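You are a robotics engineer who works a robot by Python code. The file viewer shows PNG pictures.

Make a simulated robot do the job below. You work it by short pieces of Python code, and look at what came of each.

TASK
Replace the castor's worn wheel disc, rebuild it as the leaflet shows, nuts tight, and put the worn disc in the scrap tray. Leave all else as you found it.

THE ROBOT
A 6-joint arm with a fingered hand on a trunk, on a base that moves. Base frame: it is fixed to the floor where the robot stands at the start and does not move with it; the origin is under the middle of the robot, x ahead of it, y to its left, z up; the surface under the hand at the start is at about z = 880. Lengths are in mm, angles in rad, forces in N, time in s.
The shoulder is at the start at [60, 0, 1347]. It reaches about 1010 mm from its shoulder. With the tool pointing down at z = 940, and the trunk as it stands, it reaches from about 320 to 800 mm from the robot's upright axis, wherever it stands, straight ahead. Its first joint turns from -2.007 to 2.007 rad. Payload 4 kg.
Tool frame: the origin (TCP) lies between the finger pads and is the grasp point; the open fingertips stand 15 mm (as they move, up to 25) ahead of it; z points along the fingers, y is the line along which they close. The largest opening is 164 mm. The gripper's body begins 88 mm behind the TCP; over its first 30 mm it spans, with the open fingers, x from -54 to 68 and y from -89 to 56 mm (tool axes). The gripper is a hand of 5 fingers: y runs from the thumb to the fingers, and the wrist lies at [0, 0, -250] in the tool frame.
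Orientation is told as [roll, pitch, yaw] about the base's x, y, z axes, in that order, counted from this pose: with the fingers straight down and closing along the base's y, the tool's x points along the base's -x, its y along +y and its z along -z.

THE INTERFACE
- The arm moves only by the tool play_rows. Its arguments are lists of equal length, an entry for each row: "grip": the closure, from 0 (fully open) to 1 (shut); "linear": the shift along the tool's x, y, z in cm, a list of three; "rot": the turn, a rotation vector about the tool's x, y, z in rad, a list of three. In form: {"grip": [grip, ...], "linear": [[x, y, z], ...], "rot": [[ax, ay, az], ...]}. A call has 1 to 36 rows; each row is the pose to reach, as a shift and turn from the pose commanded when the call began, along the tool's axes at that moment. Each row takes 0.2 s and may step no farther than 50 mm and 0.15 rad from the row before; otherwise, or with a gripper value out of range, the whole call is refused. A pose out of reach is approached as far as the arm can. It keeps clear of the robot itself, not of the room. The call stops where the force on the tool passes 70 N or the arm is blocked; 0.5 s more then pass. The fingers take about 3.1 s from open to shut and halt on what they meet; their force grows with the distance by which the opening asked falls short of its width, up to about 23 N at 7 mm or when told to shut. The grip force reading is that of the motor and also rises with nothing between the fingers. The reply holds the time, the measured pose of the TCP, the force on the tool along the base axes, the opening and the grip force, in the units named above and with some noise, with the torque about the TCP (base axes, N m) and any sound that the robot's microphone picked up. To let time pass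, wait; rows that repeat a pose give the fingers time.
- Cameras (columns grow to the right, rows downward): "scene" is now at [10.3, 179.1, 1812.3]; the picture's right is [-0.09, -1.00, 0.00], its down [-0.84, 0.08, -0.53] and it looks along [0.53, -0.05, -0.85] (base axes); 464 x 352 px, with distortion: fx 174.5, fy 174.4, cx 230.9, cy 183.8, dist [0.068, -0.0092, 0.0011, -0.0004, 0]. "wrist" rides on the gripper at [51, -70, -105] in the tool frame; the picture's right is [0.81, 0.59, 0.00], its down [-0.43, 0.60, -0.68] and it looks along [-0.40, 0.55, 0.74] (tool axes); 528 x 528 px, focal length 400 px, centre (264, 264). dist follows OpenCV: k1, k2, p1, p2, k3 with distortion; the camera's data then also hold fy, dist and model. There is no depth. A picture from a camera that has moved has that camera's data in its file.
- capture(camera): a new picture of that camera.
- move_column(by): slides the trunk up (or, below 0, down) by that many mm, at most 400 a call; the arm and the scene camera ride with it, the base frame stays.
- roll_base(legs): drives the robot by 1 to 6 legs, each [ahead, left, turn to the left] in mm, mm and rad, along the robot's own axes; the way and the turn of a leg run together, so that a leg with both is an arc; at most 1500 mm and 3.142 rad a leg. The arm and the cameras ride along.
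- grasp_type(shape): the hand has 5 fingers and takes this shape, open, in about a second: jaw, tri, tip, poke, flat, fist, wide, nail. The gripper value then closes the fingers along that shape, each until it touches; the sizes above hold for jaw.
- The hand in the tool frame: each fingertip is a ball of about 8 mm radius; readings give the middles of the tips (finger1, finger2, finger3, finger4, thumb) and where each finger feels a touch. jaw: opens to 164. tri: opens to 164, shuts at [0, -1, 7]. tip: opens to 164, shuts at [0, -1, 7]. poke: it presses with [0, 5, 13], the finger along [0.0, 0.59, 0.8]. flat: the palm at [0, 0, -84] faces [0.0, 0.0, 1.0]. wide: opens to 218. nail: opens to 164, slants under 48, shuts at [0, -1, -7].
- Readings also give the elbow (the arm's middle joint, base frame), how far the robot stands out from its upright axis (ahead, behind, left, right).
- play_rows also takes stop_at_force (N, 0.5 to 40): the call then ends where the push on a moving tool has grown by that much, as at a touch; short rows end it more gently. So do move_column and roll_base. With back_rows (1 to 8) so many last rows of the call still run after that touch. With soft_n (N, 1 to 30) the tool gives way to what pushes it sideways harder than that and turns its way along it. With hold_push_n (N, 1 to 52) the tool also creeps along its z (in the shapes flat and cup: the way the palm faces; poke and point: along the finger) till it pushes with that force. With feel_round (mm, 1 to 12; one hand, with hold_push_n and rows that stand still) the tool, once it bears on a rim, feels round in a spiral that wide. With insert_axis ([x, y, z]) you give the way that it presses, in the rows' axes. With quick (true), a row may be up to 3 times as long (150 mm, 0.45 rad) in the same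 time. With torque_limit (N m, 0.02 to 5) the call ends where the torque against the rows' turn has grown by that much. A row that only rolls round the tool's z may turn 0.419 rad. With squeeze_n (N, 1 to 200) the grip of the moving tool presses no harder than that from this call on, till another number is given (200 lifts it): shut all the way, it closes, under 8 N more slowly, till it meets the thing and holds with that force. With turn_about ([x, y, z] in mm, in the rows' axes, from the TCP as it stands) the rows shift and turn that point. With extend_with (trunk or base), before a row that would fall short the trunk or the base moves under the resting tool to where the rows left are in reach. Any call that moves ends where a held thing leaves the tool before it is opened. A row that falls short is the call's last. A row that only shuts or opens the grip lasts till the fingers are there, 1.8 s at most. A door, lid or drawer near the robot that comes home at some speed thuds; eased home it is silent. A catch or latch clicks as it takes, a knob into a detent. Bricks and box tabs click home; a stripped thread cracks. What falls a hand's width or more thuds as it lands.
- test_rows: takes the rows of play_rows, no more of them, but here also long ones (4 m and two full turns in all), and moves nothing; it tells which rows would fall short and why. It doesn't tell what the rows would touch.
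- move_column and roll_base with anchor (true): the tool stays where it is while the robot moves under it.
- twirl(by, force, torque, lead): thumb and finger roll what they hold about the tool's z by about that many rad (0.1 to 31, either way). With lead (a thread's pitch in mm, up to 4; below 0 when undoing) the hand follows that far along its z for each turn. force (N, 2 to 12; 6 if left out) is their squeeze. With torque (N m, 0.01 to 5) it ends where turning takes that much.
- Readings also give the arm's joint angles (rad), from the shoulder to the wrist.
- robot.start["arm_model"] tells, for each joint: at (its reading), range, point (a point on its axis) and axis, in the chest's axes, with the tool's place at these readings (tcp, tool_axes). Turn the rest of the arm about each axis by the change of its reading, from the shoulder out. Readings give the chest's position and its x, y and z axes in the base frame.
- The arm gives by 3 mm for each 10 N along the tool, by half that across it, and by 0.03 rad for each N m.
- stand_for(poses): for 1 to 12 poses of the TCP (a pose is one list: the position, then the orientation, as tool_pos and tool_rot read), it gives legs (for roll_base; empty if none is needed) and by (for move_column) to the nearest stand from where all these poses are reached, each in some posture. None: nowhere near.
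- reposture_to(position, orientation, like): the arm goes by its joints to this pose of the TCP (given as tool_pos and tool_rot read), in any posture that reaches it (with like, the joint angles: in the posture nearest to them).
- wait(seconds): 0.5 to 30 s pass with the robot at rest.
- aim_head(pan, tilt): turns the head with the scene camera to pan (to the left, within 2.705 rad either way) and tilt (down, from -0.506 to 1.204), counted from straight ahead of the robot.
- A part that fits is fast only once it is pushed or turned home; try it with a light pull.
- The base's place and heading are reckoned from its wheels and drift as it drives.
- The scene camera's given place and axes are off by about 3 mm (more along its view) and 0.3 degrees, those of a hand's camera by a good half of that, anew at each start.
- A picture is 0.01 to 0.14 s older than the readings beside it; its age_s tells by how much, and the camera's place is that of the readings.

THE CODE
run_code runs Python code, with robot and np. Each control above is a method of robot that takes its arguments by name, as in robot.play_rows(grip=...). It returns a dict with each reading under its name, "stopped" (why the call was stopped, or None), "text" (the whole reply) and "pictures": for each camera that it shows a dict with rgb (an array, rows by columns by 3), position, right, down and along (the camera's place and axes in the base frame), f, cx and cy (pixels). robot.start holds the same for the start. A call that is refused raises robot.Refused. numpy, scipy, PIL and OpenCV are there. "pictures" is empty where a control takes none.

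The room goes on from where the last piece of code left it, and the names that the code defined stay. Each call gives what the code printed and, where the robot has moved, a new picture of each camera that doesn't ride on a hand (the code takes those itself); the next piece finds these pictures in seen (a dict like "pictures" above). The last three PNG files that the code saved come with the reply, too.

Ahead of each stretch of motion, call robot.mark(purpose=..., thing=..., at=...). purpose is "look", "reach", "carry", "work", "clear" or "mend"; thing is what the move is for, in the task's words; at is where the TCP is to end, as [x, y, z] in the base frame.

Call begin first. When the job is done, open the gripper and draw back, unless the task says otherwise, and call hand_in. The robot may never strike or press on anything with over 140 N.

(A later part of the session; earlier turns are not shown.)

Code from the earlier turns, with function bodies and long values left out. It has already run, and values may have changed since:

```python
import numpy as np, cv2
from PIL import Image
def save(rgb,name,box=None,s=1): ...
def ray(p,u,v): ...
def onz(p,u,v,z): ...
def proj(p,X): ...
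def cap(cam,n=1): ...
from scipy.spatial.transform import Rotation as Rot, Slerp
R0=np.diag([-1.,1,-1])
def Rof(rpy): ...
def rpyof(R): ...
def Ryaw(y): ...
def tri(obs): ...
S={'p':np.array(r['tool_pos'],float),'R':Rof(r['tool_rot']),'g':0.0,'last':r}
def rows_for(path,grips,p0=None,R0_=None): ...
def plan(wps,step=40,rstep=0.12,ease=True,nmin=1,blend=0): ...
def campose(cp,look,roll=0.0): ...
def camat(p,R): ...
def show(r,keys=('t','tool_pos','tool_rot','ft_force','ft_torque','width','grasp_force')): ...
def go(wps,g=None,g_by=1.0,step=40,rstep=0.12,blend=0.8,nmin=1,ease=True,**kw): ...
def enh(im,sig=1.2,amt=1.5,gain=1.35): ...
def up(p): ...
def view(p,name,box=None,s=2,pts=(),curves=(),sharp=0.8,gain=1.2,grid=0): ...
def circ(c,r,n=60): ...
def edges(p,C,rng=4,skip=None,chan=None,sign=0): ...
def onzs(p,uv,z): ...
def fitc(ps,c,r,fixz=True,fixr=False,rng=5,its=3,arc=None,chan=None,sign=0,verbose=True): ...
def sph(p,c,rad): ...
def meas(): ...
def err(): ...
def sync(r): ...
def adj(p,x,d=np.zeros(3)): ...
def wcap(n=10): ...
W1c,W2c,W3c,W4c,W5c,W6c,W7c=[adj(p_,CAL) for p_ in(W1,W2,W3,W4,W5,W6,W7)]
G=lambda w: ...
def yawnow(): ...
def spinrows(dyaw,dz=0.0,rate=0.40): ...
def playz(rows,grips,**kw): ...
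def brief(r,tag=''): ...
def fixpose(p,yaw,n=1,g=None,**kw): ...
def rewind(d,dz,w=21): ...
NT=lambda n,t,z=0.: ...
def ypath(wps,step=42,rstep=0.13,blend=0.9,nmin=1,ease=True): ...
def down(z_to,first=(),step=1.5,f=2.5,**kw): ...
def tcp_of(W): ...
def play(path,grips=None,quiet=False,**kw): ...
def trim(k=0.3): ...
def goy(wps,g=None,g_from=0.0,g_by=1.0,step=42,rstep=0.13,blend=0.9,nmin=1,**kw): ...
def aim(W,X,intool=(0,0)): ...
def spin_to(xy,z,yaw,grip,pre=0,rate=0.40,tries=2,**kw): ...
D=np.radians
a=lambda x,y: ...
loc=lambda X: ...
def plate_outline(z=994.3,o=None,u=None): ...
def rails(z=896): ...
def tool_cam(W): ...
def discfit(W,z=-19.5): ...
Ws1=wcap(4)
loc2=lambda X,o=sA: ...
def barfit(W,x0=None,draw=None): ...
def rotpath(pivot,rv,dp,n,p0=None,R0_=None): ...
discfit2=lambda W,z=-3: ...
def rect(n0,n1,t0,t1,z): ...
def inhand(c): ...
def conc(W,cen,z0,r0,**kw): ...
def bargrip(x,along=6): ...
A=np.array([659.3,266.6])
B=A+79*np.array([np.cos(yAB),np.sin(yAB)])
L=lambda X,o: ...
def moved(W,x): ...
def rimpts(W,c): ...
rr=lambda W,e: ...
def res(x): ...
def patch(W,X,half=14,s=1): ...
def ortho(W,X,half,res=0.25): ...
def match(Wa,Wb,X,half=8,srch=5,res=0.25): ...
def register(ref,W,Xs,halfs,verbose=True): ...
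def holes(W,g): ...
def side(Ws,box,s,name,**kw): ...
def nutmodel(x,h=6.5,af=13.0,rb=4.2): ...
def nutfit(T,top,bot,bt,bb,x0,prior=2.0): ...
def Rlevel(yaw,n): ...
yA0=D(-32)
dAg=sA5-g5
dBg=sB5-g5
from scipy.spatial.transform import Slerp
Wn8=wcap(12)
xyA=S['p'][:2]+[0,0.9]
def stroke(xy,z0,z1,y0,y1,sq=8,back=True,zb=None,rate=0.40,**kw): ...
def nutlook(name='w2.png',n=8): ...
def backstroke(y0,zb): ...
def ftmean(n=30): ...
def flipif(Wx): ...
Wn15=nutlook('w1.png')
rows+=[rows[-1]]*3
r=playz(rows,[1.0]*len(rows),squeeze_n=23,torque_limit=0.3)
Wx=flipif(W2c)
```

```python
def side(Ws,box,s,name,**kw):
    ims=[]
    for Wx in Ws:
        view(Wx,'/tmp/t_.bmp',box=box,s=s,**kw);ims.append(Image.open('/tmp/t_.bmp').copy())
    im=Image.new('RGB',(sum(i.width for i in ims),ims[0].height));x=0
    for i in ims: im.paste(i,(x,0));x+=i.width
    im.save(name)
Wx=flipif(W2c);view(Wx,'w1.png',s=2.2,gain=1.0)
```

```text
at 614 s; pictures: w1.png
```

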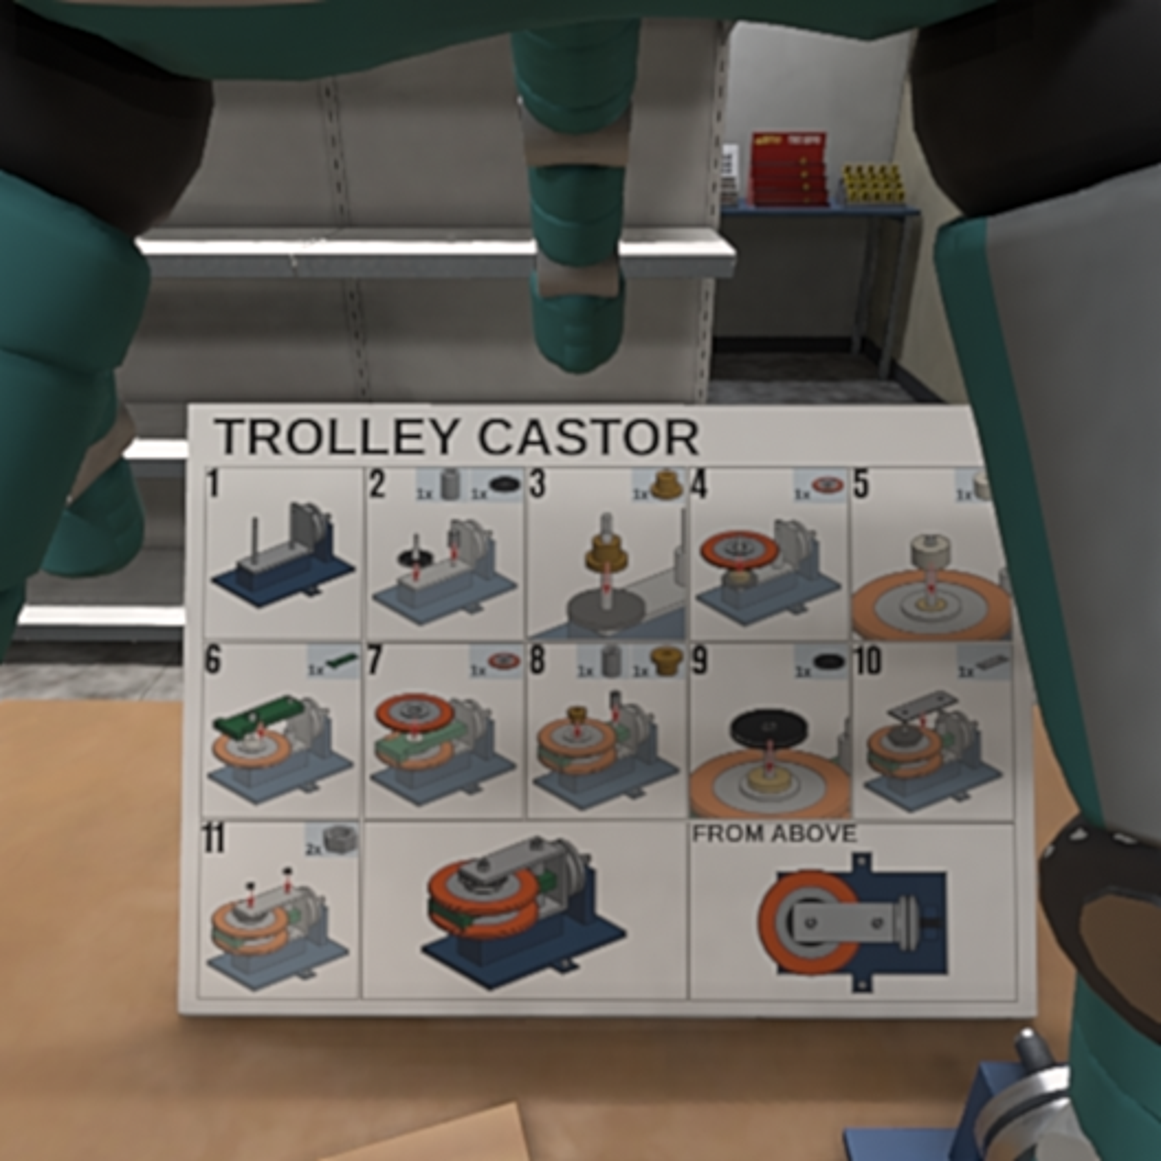

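```python
robot.mark(purpose='clear',thing='first nut',at=[xyA[0],xyA[1],1040])
p=S['p'].copy();R_=S['R']
r=play([(p+[0,0,0.6],R_),(p+[0,0,1.0],R_),(p+[0,0,1.2],R_)],G(25))
Wn18=wcap(16);print(np.degrees(yawnow()))
side([flipif(W5c),Wn18],(232,245,296,315),8,'w3.png',grid=5,gain=0.9)
```

```text
cmd [661.55 266.1  996.73] t 615.8 p [660.3, 267.4, 996.7] rot [-0.003, 0.0, -2.021] F [0.5, -0.1, 0.1] T [-0.01, 0.0, -0.01] w 24.4 gf 0.0  []
-115.79477039593937
at 616 s; pictures: scene, w3.png
```

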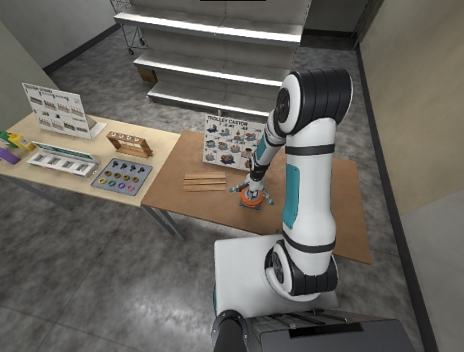

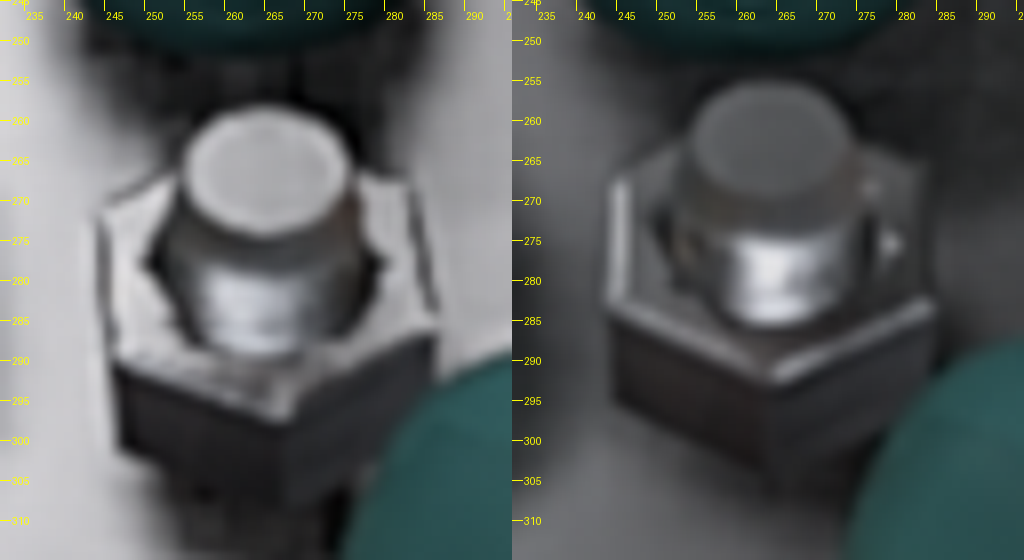

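```python
robot.mark(purpose='reach',thing='second nut',at=[519.5,31,881.5])
yN2=D(-112);p=S['p']
r=goy([((p[0],p[1],1036),yawnow()),((590,150,1036),D(-114)),((521.3,31.3,950),yN2),((521.3,31.3,896),yN2)],g=G(25),step=40)
Wm0=wcap(10);view(Wm0,'w1.png',s=1.6,grid=50,pts=[[519.3,30.8,886.5]]);print(tcp_of(Wm0)[0])
u,v=proj(Wm0,[519.3,30.8,886.5])[0]
cn,rn=fitc([Wm0],[519.3,30.8,886.5],4.2,rng=6,its=4)
view(Wm0,'w2.png',box=(u-35,v-35,u+35,v+35),s=10,grid=10,curves=[circ(cn,rn,20)])
```

```text
cmd [521.3  31.3 896. ] t 618.9 p [519.6, 31.6, 894.5] rot [-0.003, 0.001, -1.953] F [-0.2, -0.4, 0.6] T [0.0, -0.01, 0.01] w 24.4 gf 0.0  []
[520.22  30.12 893.92]
circle [519.5   31.15 886.5 ] r 4.24 n 120 inl 120 med 0.07
at 619 s; pictures: scene, w1.png, w2.png
```

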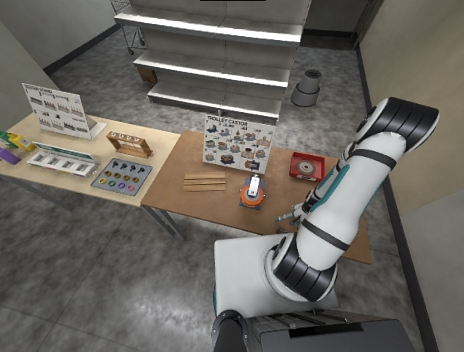

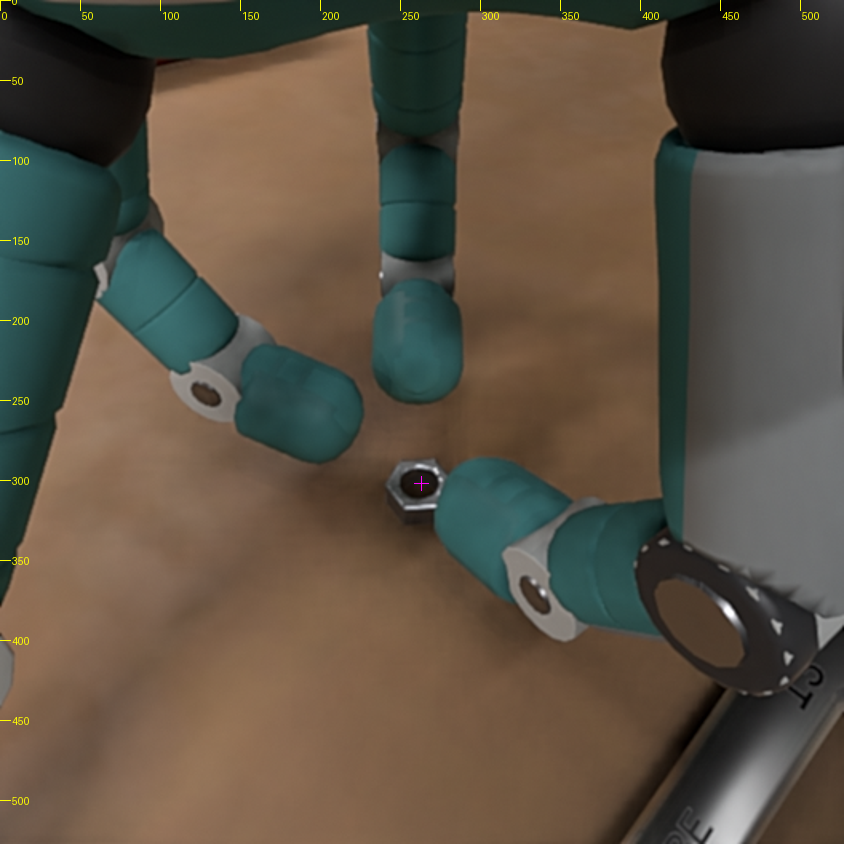

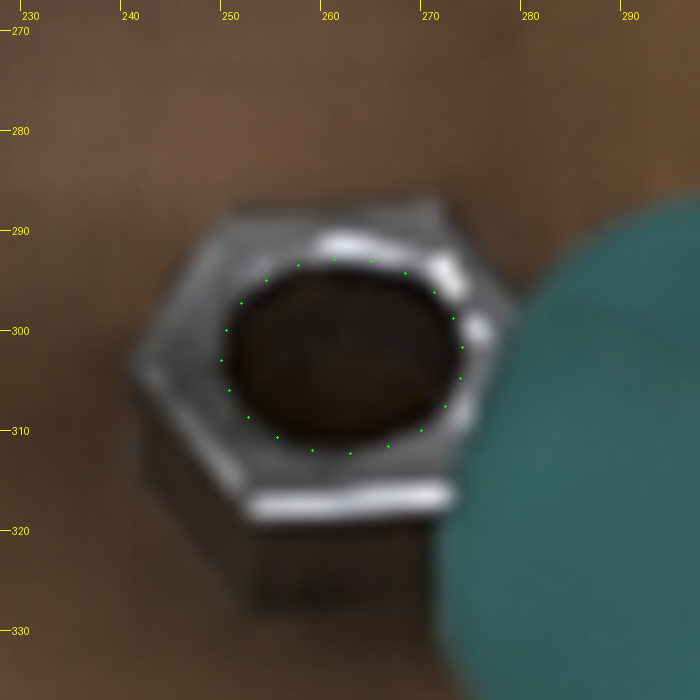

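```python
xy=aim(Wm0,cn)+np.array([0.2,-0.3]);print(xy)
r=play([(np.array([*xy,z]),S['R']) for z in (893,889,886,884.3,883,882,881,880,879.2)],G(24),stop_at_force=2.5)
p=S['p'].copy();R_=S['R']
path=[(p+[0,0,dz],R_) for dz in (-0.1,-0.2,-0.3,-0.35,-0.4,3,9,17,25)]
r=play(path,1.0,squeeze_n=5)
print(r['text'].split('\n')[8:10])
Wm1=wcap(24)
view(Wm1,'w1.png',box=(230,250,290,310),s=15,grid=5,gain=2.0);view(Wm1,'w2.png',s=1.4)
```

```text
[520.78  32.03]
cmd [520.78  32.03 881.  ] t 621.3 p [518.2, 32.8, 881.0] rot [-0.003, 0.003, -1.953] F [0.4, 0.4, 1.0] T [0.03, 0.0, -0.01] w 24.0 gf 0.1 stopped in row 9: the force on the tool changed by as much as was asked; the commanded pose now lies on the row's line, as far along as the tool got []
cmd [520.78  32.03 906.  ] t 623.7 p [519.7, 33.1, 905.6] rot [-0.004, -0.001, -1.953] F [-0.1, -0.3, -0.5] T [0.03, 0.0, 0.0] w 10.4 gf 5.6  ['touch: [-, [3.7, 5.4, -4.0], [-5.2, 5.4, -3.9], -, [-0.1, -6.9, -1.3]]']
['fingertips: [[101.8, -32.9, -1.3], [7.2, 10.3, -8.1], [-8.5, 10.7, -7.8], [-102.2, -33.1, -1.1], [-0.1, -11.6, -8.2]]', 'touch: [-, [3.7, 5.4, -4.0], [-5.2, 5.4, -3.9], -, [-0.1, -6.9, -1.3]]']
at 624 s; pictures: scene, w1.png, w2.png
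```

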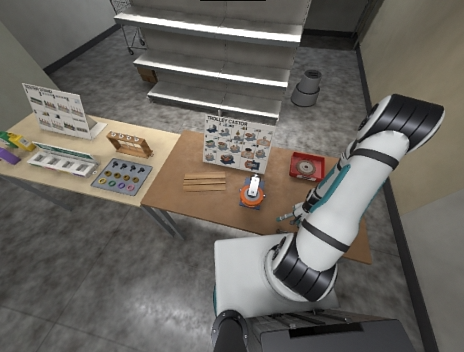

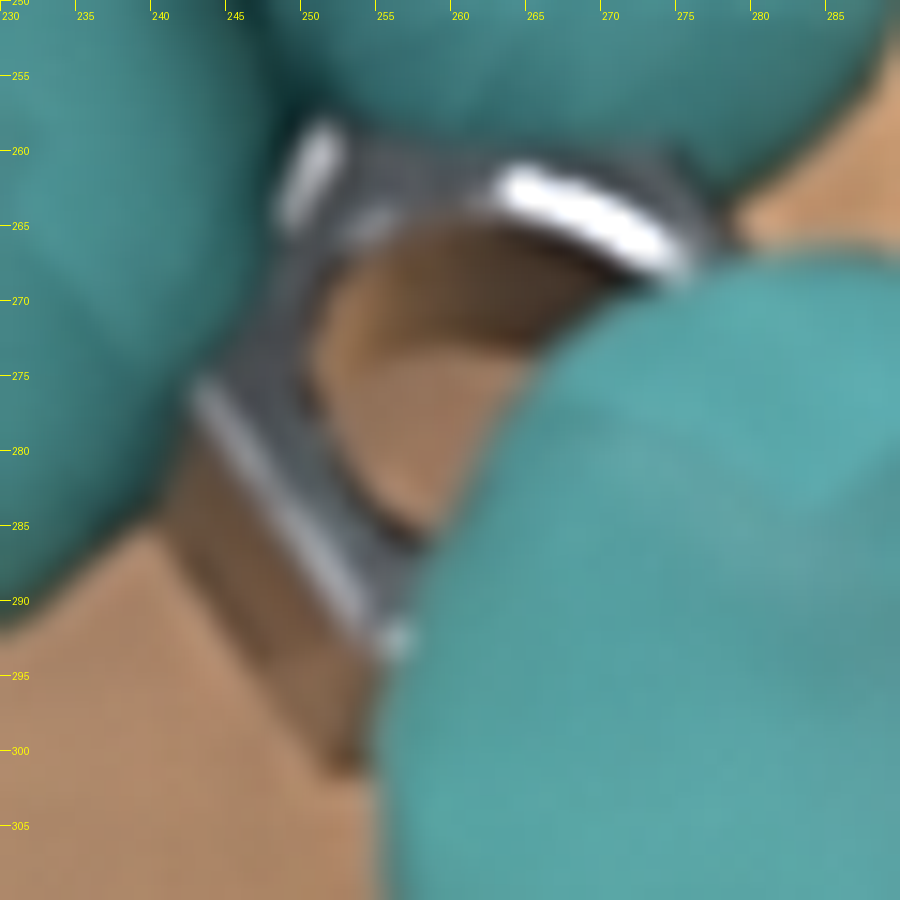

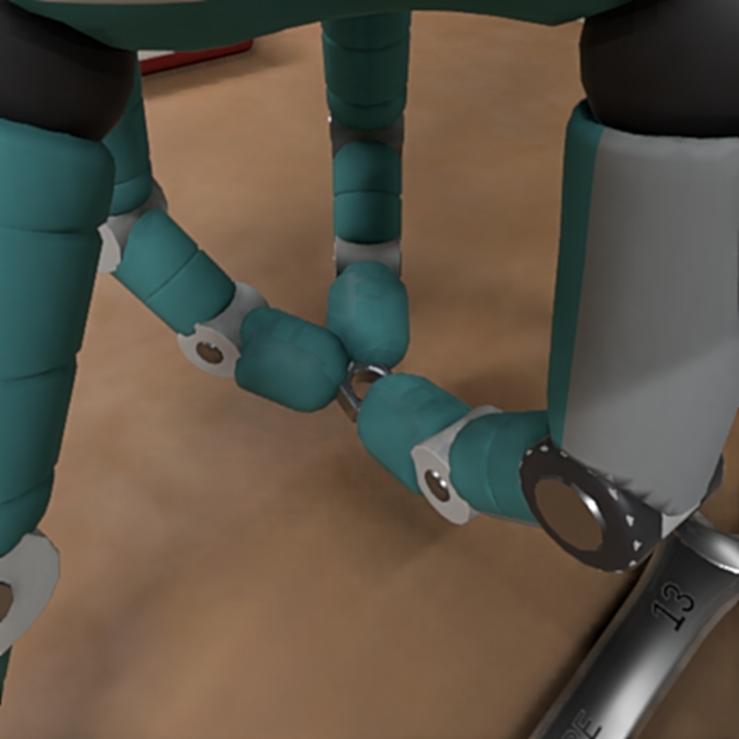

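```python
Tm=tool_cam(Wm1)
xm=nutfit(Tm,[(242.5,276),(254.8,294),(251,257.7),(274.3,259)],[(251.7,302),(239.5,285)],[(250.7,275),(253,268),(261,264.3),(270,266.7),(253.5,282),(258.5,286)],[(254,275),(260,272.8),(265,273.3)],np.array([0,-0.3,3.0,0.26,0,D(30)]),prior=0.7)
nM=nutmodel(xm)[4][:,2]
yB0=D(-68);yB1=D(-153)
Rl=Rlevel(yB0,nM);off=Rl@R0@xm[:3];print(off)
robot.mark(purpose='carry',thing='second nut',at=[B[0],B[1],1001])
p=S['p'];Bc=np.array([xyA[0]-0.5+74.6,xyA[1]-0.4-28.0]);print(Bc)
r=go([(np.array([p[0]+8,p[1]+8,960]),Ryaw(D(-108))),(np.array([640,120,1045]),Rlevel(D(-82),nM*0.6+np.array([0,0,.4]))),(np.array([Bc[0]-5,Bc[1]-10,1042]),Rl),(np.array([Bc[0]-off[0],Bc[1]-off[1],1019]),Rl)],step=36)
Wm2=wcap(16);view(Wm2,'w1.png',s=1.6,grid=50,pts=[[*A,1006.5],[*B,1006.5]],gain=1.0);view(Wm2,'w2.png',box=(220,245,310,345),s=9,grid=10,gain=1.3);print(tcp_of(Wm2)[0])
```

```text
nut [ 0.08 -0.31  3.52] [16.59 -1.59 29.89] [-1.3 -0.  -0.6  0.3  0.4  0.5 -0.6 -0.9  0.1  0.2 -0.1 -0.5  0.7  0.9
  0.2  0.7  0.3  0.2  0.1  0.3  0.4  0.1 -0. ]
[0.72 0.1  3.46]
[735.65 237.7 ]
cmd [ 734.93  237.6  1019.  ] t 627.3 p [731.8, 238.1, 1019.1] rot [-0.29, 0.033, -1.192] F [-0.4, 0.1, 1.4] T [0.0, 0.01, -0.02] w 9.1 gf 5.1  ['touch: [-, [3.8, 5.9, -3.2], [-4.0, 5.5, -4.2], -, [0.4, -7.2, -0.8]]']
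[ 733.8   236.4  1019.22]
at 627 s; pictures: scene, w1.png, w2.png
```

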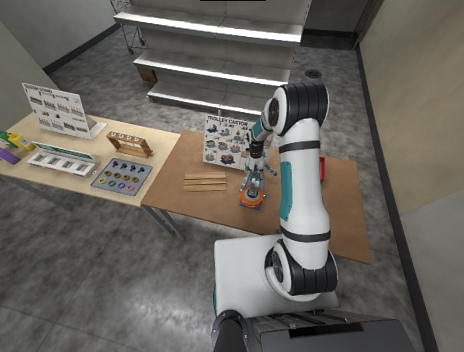

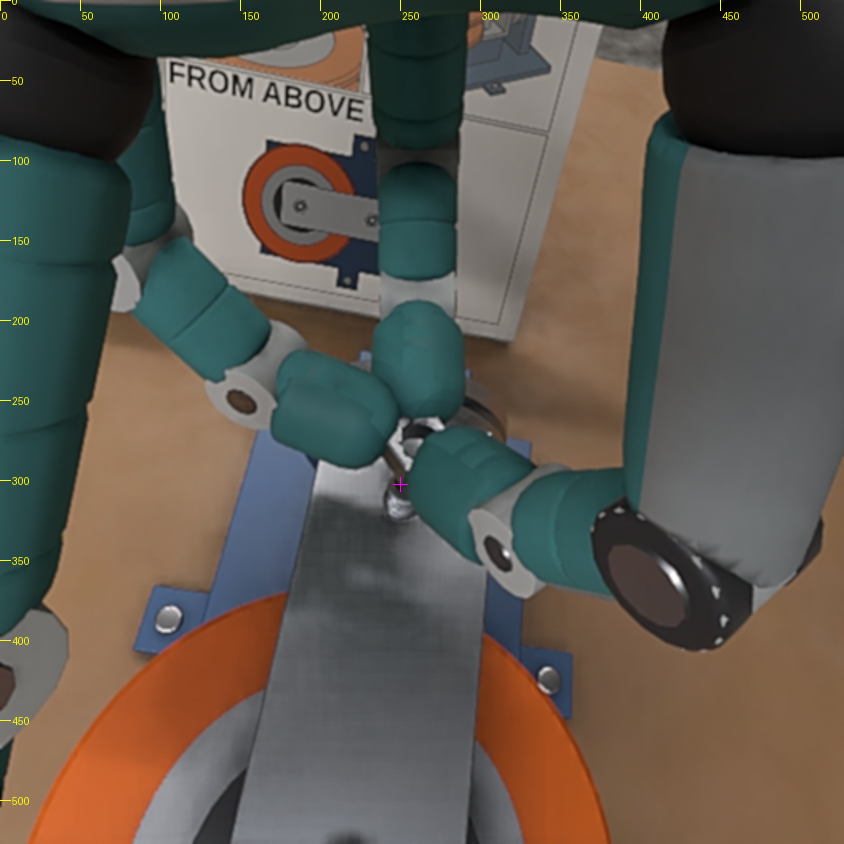

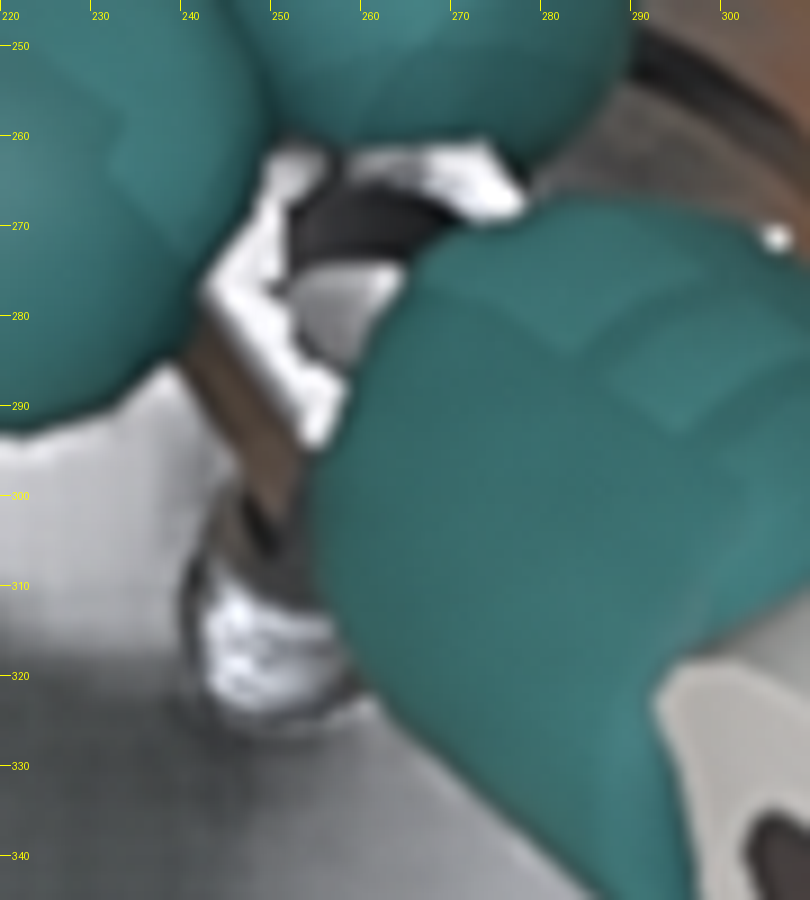

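```python
gm,_=fitc([Wm2],[*A,974.6],42.9,fixz=False,fixr=True,rng=8,chan=(1,0,-1),sign=1,its=4,arc=[(-180,180)])
T=tool_cam(Wm2)
xm2=nutfit(T,[(242,276.7),(254,295),(274,260.3)],[(251,302.3),(239,285)],[(251.3,275),(253,268.7),(261,265.3),(270,268),(253.5,282),(258,286)],[(254,275.5),(260,274),(264,274.3)],xm.copy(),prior=0.7)
pp,RR=tcp_of(Wm2);cw=pp+RR@R0@xm2[:3];st=gm+dBg;print('nut',cw,RR@R0@nutmodel(xm2)[4][:,2],'stud',st)
view(Wm2,'w2.png',box=(220,245,310,345),s=9,grid=10,gain=1.3,curves=[circ(st,3.05,20),circ(st-[0,0,2.5],4,20),circ(st-[0,0,12],4,20)])
view(Wm2,'w1.png',box=(0,340,420,528),s=2.4,curves=[circ(gm,42.9,120)],pts=[gm+dAg])
# feet, against an earlier picture
for (u,v) in ((168,619),(549,679)): print(onz(Wm2,u/1.6,v/1.6,886))
for (u,v) in ((280,512),(540,703)): print(onz(Ws1,u/1.4,v/1.4,886))
```

```text
circle [657.78 266.2  975.52] r 42.90 n 29 inl 29 med 0.01
nut [ 0.09 -0.15  2.81] [18.    0.37 29.45] [-0.5 -0.3  0.2  0.1 -0.1 -0.7 -0.   0.5 -0.1 -0.2  0.4  1.2  0.3  0.7
  0.1  0.5  0.2  0.1  0.4  0.   0.2]
nut [ 734.49  236.49 1021.95] [-0.01 -0.04  1.  ] stud [ 732.75  237.37 1007.52]
[740.67 312.65 886.  ]
[690.26 175.46 886.  ]
[690.65 178.18 886.  ]
[741.54 314.16 886.  ]
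at 627 s; pictures: w2.png, w1.png
```

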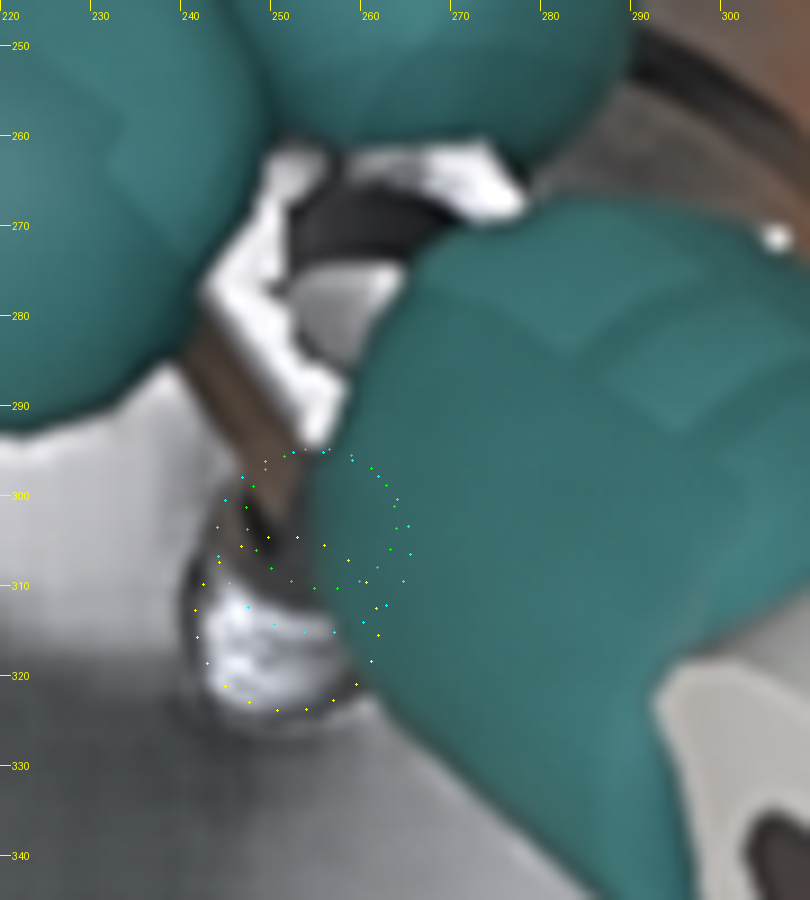

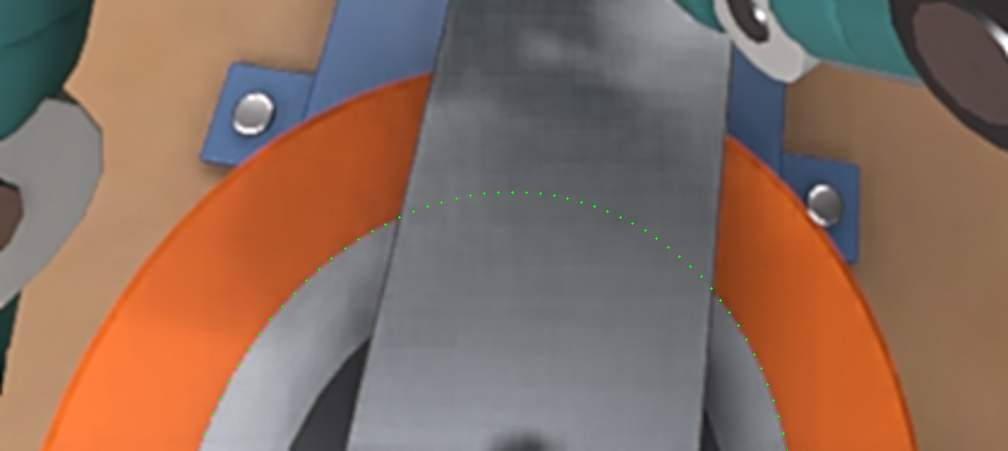

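```python
xy=S['p'][:2]+[-1.65,1.0]
r=play([(np.array([*xy,z]),S['R']) for z in (1016.5,1013,1010.5,1008.7,1007.3,1006,1004.8,1003.6,1002.5,1001.5,1000.6)],stop_at_force=2.0)
Wm3=wcap(12);view(Wm3,'w2.png',box=(220,245,310,345),s=9,grid=10,gain=1.3)
gm3,_=fitc([Wm3],[*A,974.6],42.9,fixz=False,fixr=True,rng=8,chan=(1,0,-1),sign=1,its=4)
pp,RR=tcp_of(Wm3);print('nut centre - stud top',pp+RR@R0@xm2[:3]-(gm3+dBg),pp,gm3+dBg)
```

```text
cmd [ 733.28  238.6  1001.2 ] t 629.9 p [731.9, 238.7, 1001.2] rot [-0.29, 0.033, -1.192] F [1.3, 0.7, -0.4] T [0.02, 0.02, 0.01] w 9.2 gf 4.4 stopped in row 11: the force on the tool changed by as much as was asked; the commanded pose now lies on the row's line, as far along as the tool got ['touch: [-, [3.1, 6.6, -2.7], [-4.8, 6.3, -3.7], -, [-0.3, -7.7, -0.9]]']
circle [657.61 268.15 974.06] r 42.90 n 29 inl 28 med 0.02
nut centre - stud top [ 0.18  0.03 -2.83] [ 732.06  239.26 1000.51] [ 732.57  239.32 1006.06]
at 630 s; pictures: scene, w2.png
```

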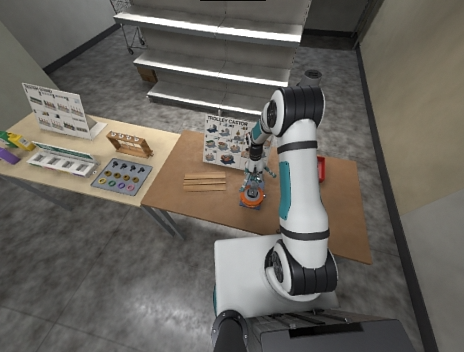

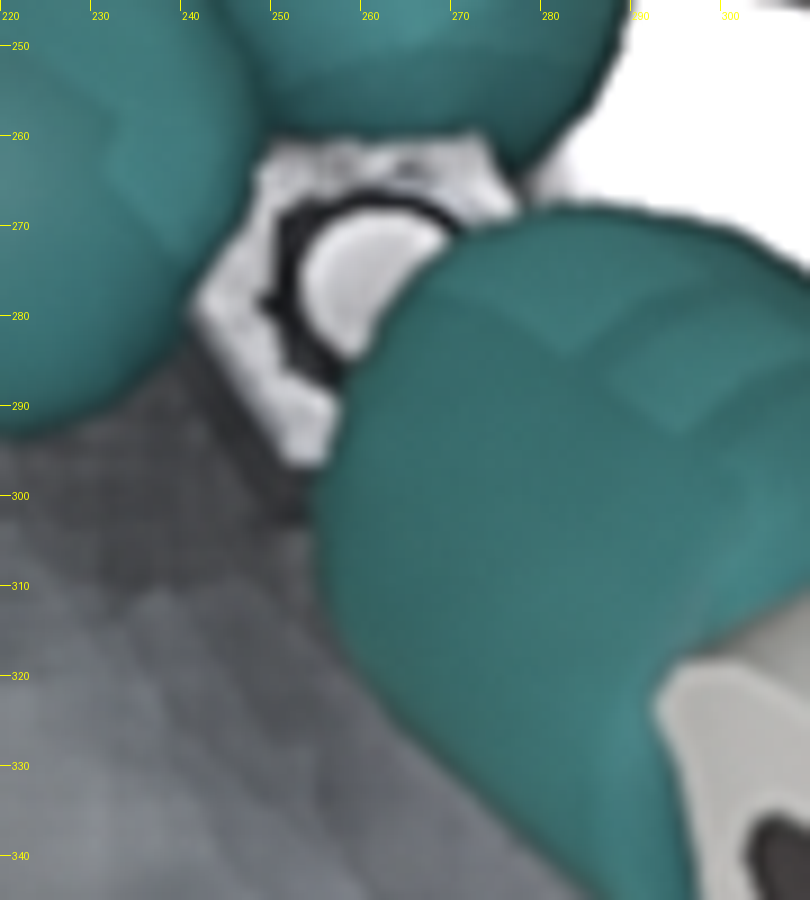

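```python
robot.mark(purpose='work',thing='second nut',at=[B[0],B[1],997])
xyB=S['p'][:2]+(gm3+dBg-pp)[:2]+[0.2,0.3]
p=S['p'].copy();R_=S['R']
sl=Slerp([0,1],Rot.from_matrix([R_,Ryaw(yB0)]))
path=[(p+[0,0,0.05],R_),(p+[0,0,0.1],R_)]+[(np.array([*(p[:2]+(xyB-p[:2])*f),p[2]+(998.0-p[2])*f**2]),sl(f).as_matrix()) for f in (0.15,0.45,0.8,1.0)]
r=play(path,G(25))
Wm4=nutlook();view(Wm4,'w1.png',s=1.4,gain=1.0)
g8,_=fitc([Wm4],[*A,974.6],42.9,fixz=False,fixr=True,rng=8,chan=(1,0,-1),sign=1,its=4)
print('stud top - tcp',g8+dBg-tcp_of(Wm4)[0],r['text'].split('\n')[8:10])
```

```text
cmd [734.   238.95 998.  ] t 632.7 p [732.1, 239.5, 997.9] rot [0.0, 0.003, -1.187] F [0.6, 0.9, 0.4] T [-0.02, 0.0, 0.02] w 25.1 gf 0.1  []
circle [657.83 268.43 974.34] r 42.90 n 22 inl 22 med 0.02
stud top - tcp [-0.14 -0.26  8.9 ] ['fingertips: [[113.2, -35.7, -10.3], [12.1, 16.9, -7.1], [-12.5, 16.9, -8.3], [-111.5, -36.1, -10.0], [0.4, -20.6, -6.6]]', 'joint angles: [0.03, 0.689, 0.0, 1.993, 0.005, 0.457, -0.419]']
at 633 s; pictures: scene, w2.png, w1.png
```

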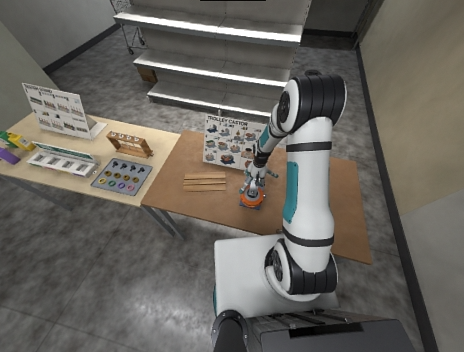

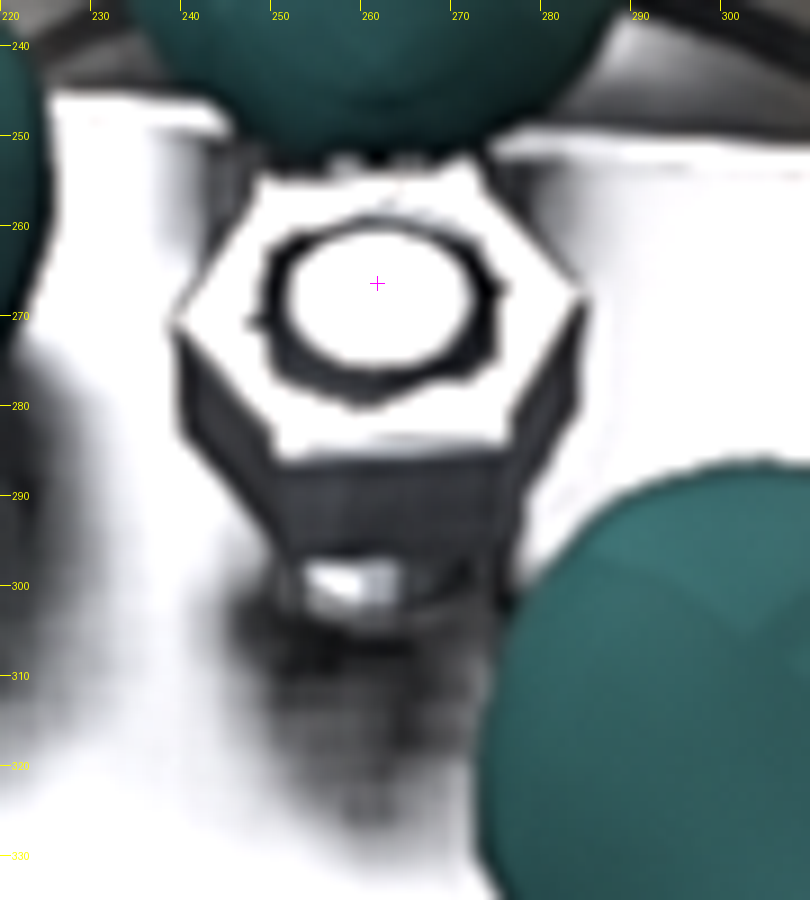

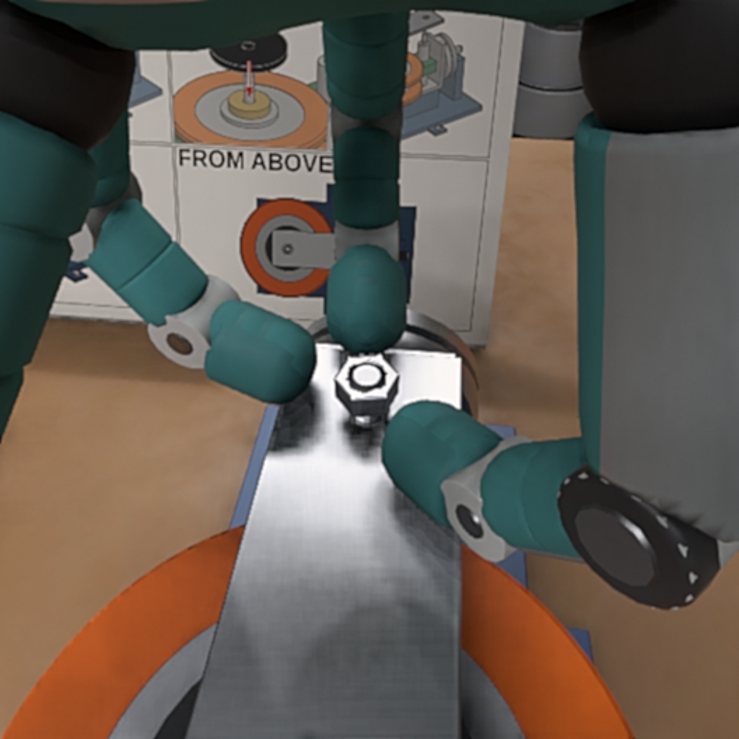

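```python
def cycles(n,dyaw,z0,z1,sq=8,**kw):
    zc=S['p'][2];rows=[];gs=[];f=lambda z:(zc-z)/10
    sp=spinrows(dyaw,z1-z0,0.40)
    for k in range(n):
        for e in (0.003,0.002,0.001): rows.append((f(z0)-e,0));gs.append(1.0)
        for a,b in sp: rows.append((f(z0)+a,b));gs.append(1.0)
        rows.append((rows[-1][0]+0.001,rows[-1][1]));gs.append(1.0)
        for e in (0.002,0.004): rows.append((f(z1)-e,sp[-1][1]));gs.append(G(24))
        for a,b in sp: rows.append((f(z1)-a,sp[-1][1]-b));gs.append(G(24))
    r=playz(rows,gs,squeeze_n=sq,**kw);brief(r,'yaw %.0f'%np.degrees(yawnow()));return r
r=cycles(2,yB1-yB0,997.8,997.2)
Wm5=nutlook()
```

```text
yaw -68 t 643.2 p [731.9, 239.2, 998.0] rot [-0.003, 0.002, -1.186] F [-0.3, 0.6, -1.0] T [0.0, 0.0, 0.02] w 24.3 gf 0.1  []
at 643 s; pictures: scene, w2.png
```

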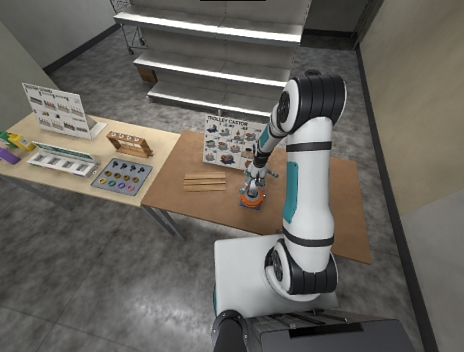

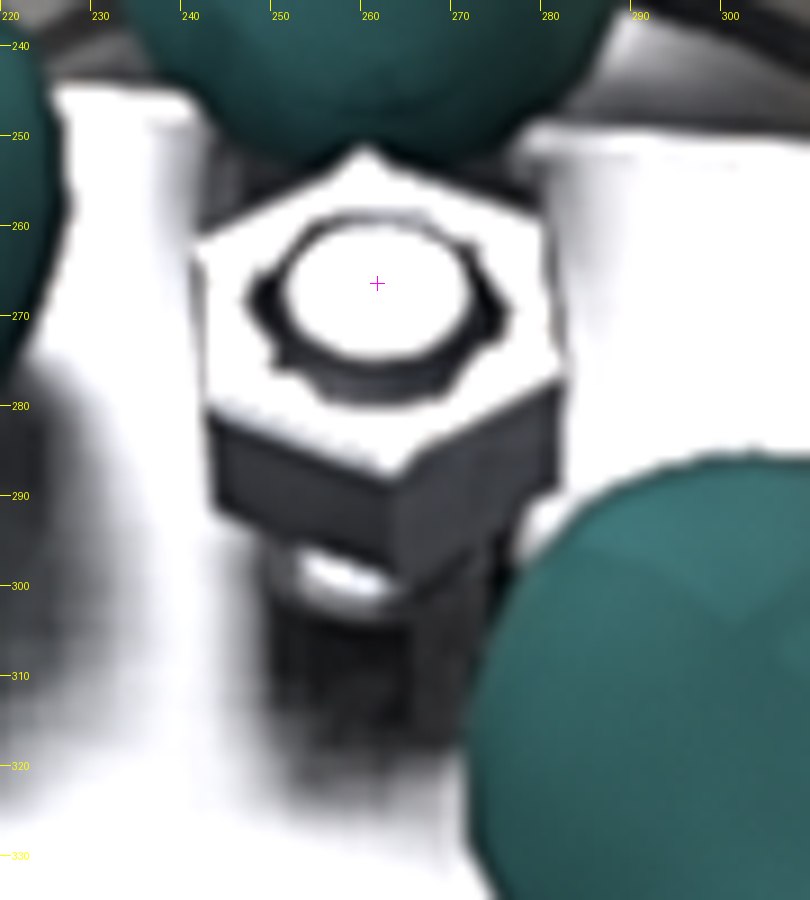

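```python
def cycles(n,y0,y1,z0,z1,sq=8,**kw):
    zc=S['p'][2];rows=[];gs=[];f=lambda z:(zc-z)/10
    yc=rpyof(S['R'])[2];yc+=2*np.pi*np.round((y0-yc)/(2*np.pi));b0=-(y0-yc)
    sp=spinrows(y1-y0,z1-z0,0.415)
    if abs(b0)>0.01: rows.append((f(z0),b0));gs.append(G(24))
    for k in range(n):
        for e in (0.003,0.001): rows.append((f(z0)-e,b0));gs.append(1.0)
        for a,b in sp: rows.append((f(z0)+a,b0+b));gs.append(1.0)
        rows.append((rows[-1][0]+0.001,rows[-1][1]));gs.append(1.0)
        for e in (0.002,0.004): rows.append((f(z1)-e,b0+sp[-1][1]));gs.append(G(24))
        for a,b in sp: rows.append((f(z1)-a,b0+sp[-1][1]-b));gs.append(G(24))
    r=playz(rows,gs,squeeze_n=sq,**kw);brief(r,'yaw %.0f'%np.degrees(yawnow()));return r
yB0=D(-63.3);yB1=D(-158.2)
r=cycles(2,yB0,yB1,997.8,997.3)
Wm6=nutlook()
```

```text
yaw -63 t 653.0 p [732.2, 239.0, 998.2] rot [-0.007, -0.001, -1.1] F [-0.7, -0.6, 0.8] T [-0.02, -0.01, 0.01] w 24.1 gf 0.0  []
at 653 s; pictures: scene, w2.png
```

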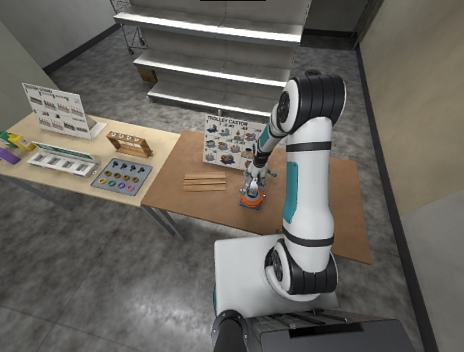

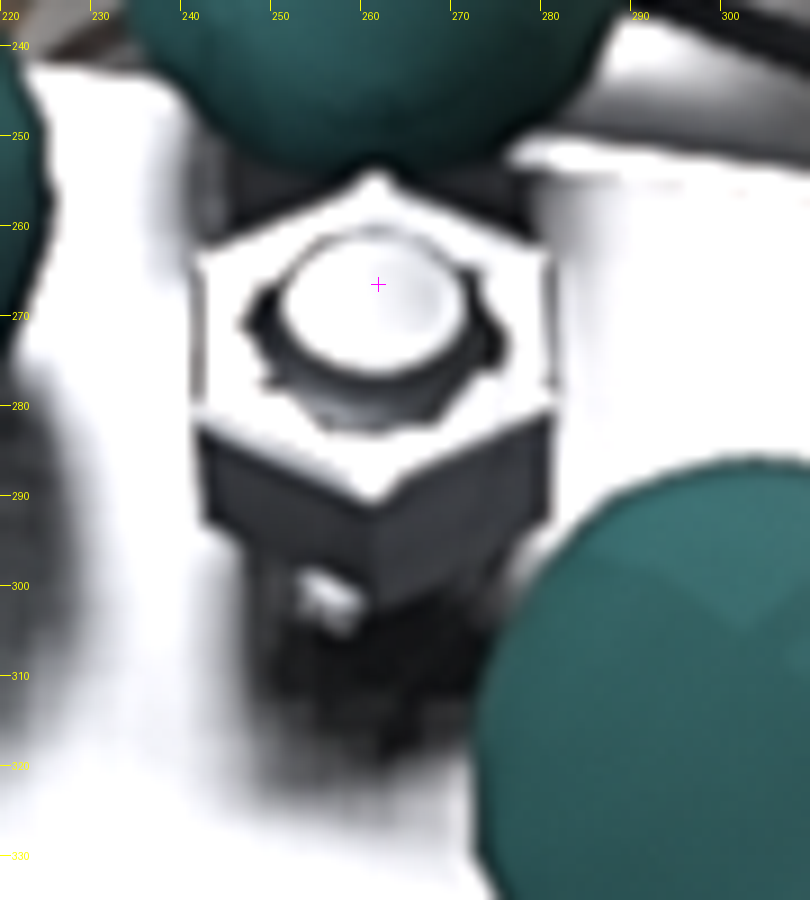

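```python
for k in range(5):
    z=997.7-0.12*k
    r=cycles(2,yB0,yB1,z,z-0.45,sq=8 if k<3 else 10)
    if r['stopped']: print('STOP');break
Wm7=nutlook()
```

```text
yaw -63 t 663.1 p [732.1, 240.3, 998.5] rot [-0.002, 0.0, -1.102] F [0.6, -0.6, 0.5] T [-0.01, -0.01, -0.02] w 24.0 gf 0.1  []
yaw -63 t 672.8 p [732.3, 240.2, 998.7] rot [-0.003, -0.001, -1.1] F [0.9, -0.6, 1.0] T [0.02, 0.0, 0.02] w 24.0 gf 0.1  []
yaw -63 t 682.9 p [732.3, 240.7, 998.6] rot [-0.005, 0.002, -1.105] F [-0.7, -0.3, 0.7] T [-0.01, 0.0, 0.03] w 23.9 gf 0.0  []
yaw -63 t 693.1 p [732.4, 240.5, 998.5] rot [-0.001, -0.002, -1.101] F [-0.2, -0.3, 0.5] T [0.01, 0.02, -0.02] w 23.8 gf 0.1  []
yaw -63 t 703.0 p [731.9, 240.1, 998.5] rot [-0.006, -0.001, -1.1] F [0.2, -0.2, -0.4] T [-0.04, 0.01, 0.02] w 23.4 gf 0.0  []
at 703 s; pictures: scene, w2.png
```

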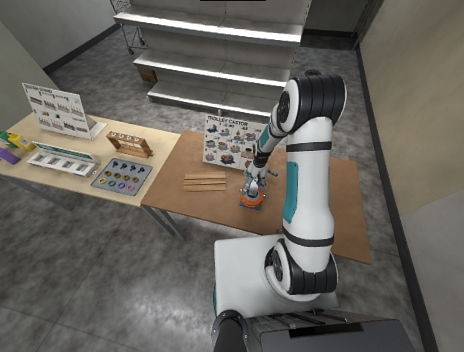

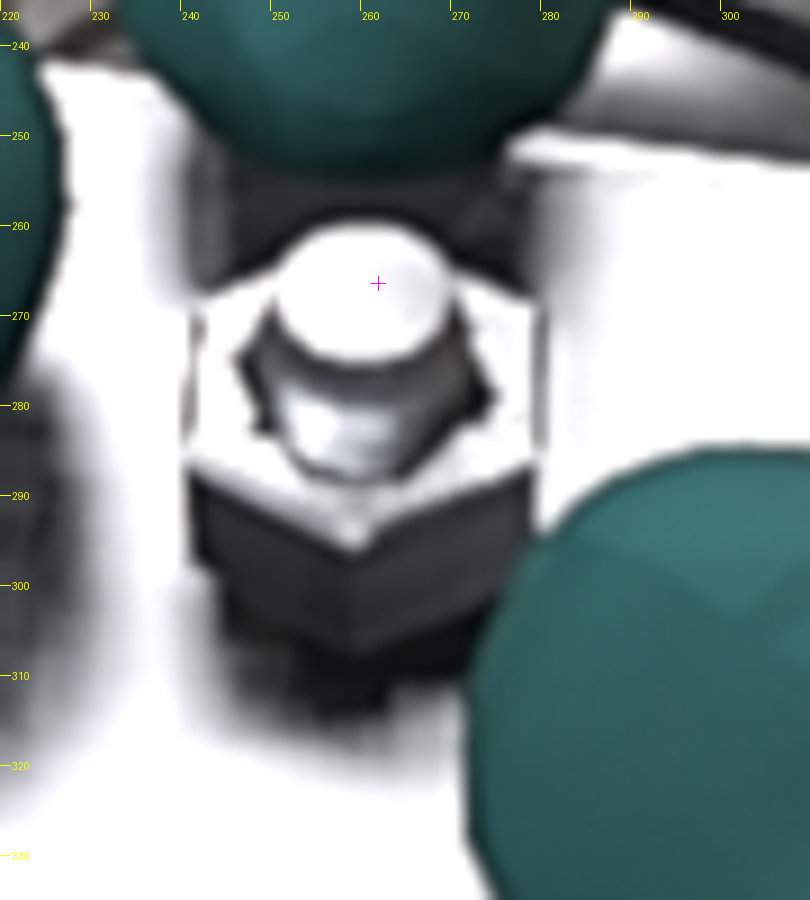

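```python
xyB=S['p'][:2]+[0.05,0.4]
r=play([(np.array([*xyB,996.2]),S['R'])],G(24),quiet=True)
r=cycles(2,yB0,yB1,996.0,995.6,sq=15)
Wm8=nutlook()
```

```text
yaw -63 t 713.5 p [733.0, 240.2, 996.6] rot [-0.001, 0.001, -1.099] F [-0.1, -0.1, -0.4] T [-0.02, 0.0, 0.02] w 25.0 gf 0.0  []
at 713 s; pictures: scene, w2.png
```

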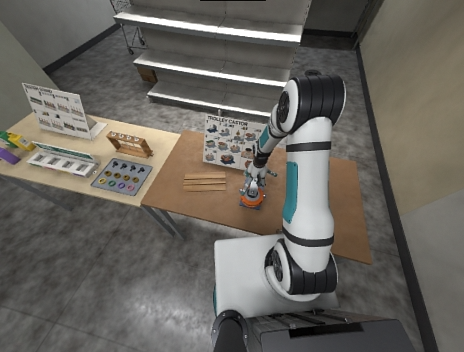

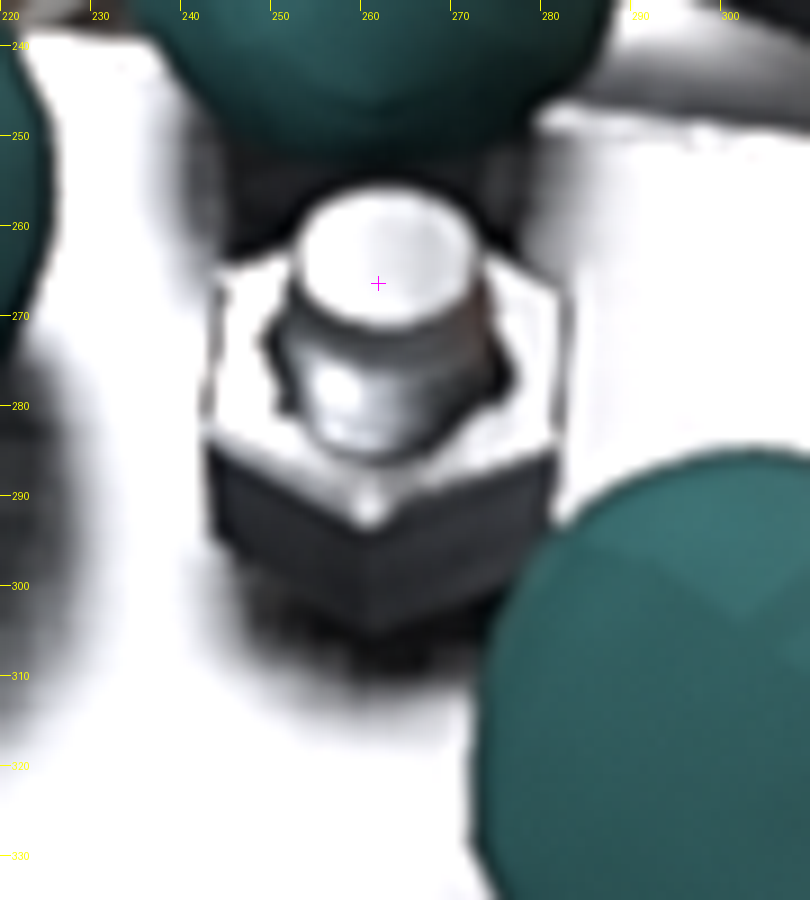

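```python
r=stroke(xyB,995.3,995.0,yB0,D(-63.3-65),sq=23,back=False,rate=0.10,torque_limit=0.25)
print(r['text'].split('\n')[8:10])
Wm9=nutlook()
```

```text
turn yaw -128 t 717.8 p [732.8, 240.3, 997.6] rot [-0.001, -0.003, -2.237] F [-0.2, 0.1, 2.6] T [-0.01, 0.02, 0.05] w 8.4 gf 23.0  ['touch: [-, [3.2, 7.4, -1.4], [-4.9, 6.2, -0.7], -, [-3.7, -7.3, -1.1]]']
['fingertips: [[89.4, -28.6, 5.6], [8.6, 10.5, -7.9], [-7.2, 11.0, -6.8], [-91.0, -29.4, 4.7], [0.4, -12.2, -7.1]]', 'touch: [-, [3.2, 7.4, -1.4], [-4.9, 6.2, -0.7], -, [-3.7, -7.3, -1.1]]']
at 718 s; pictures: scene, w2.png
```

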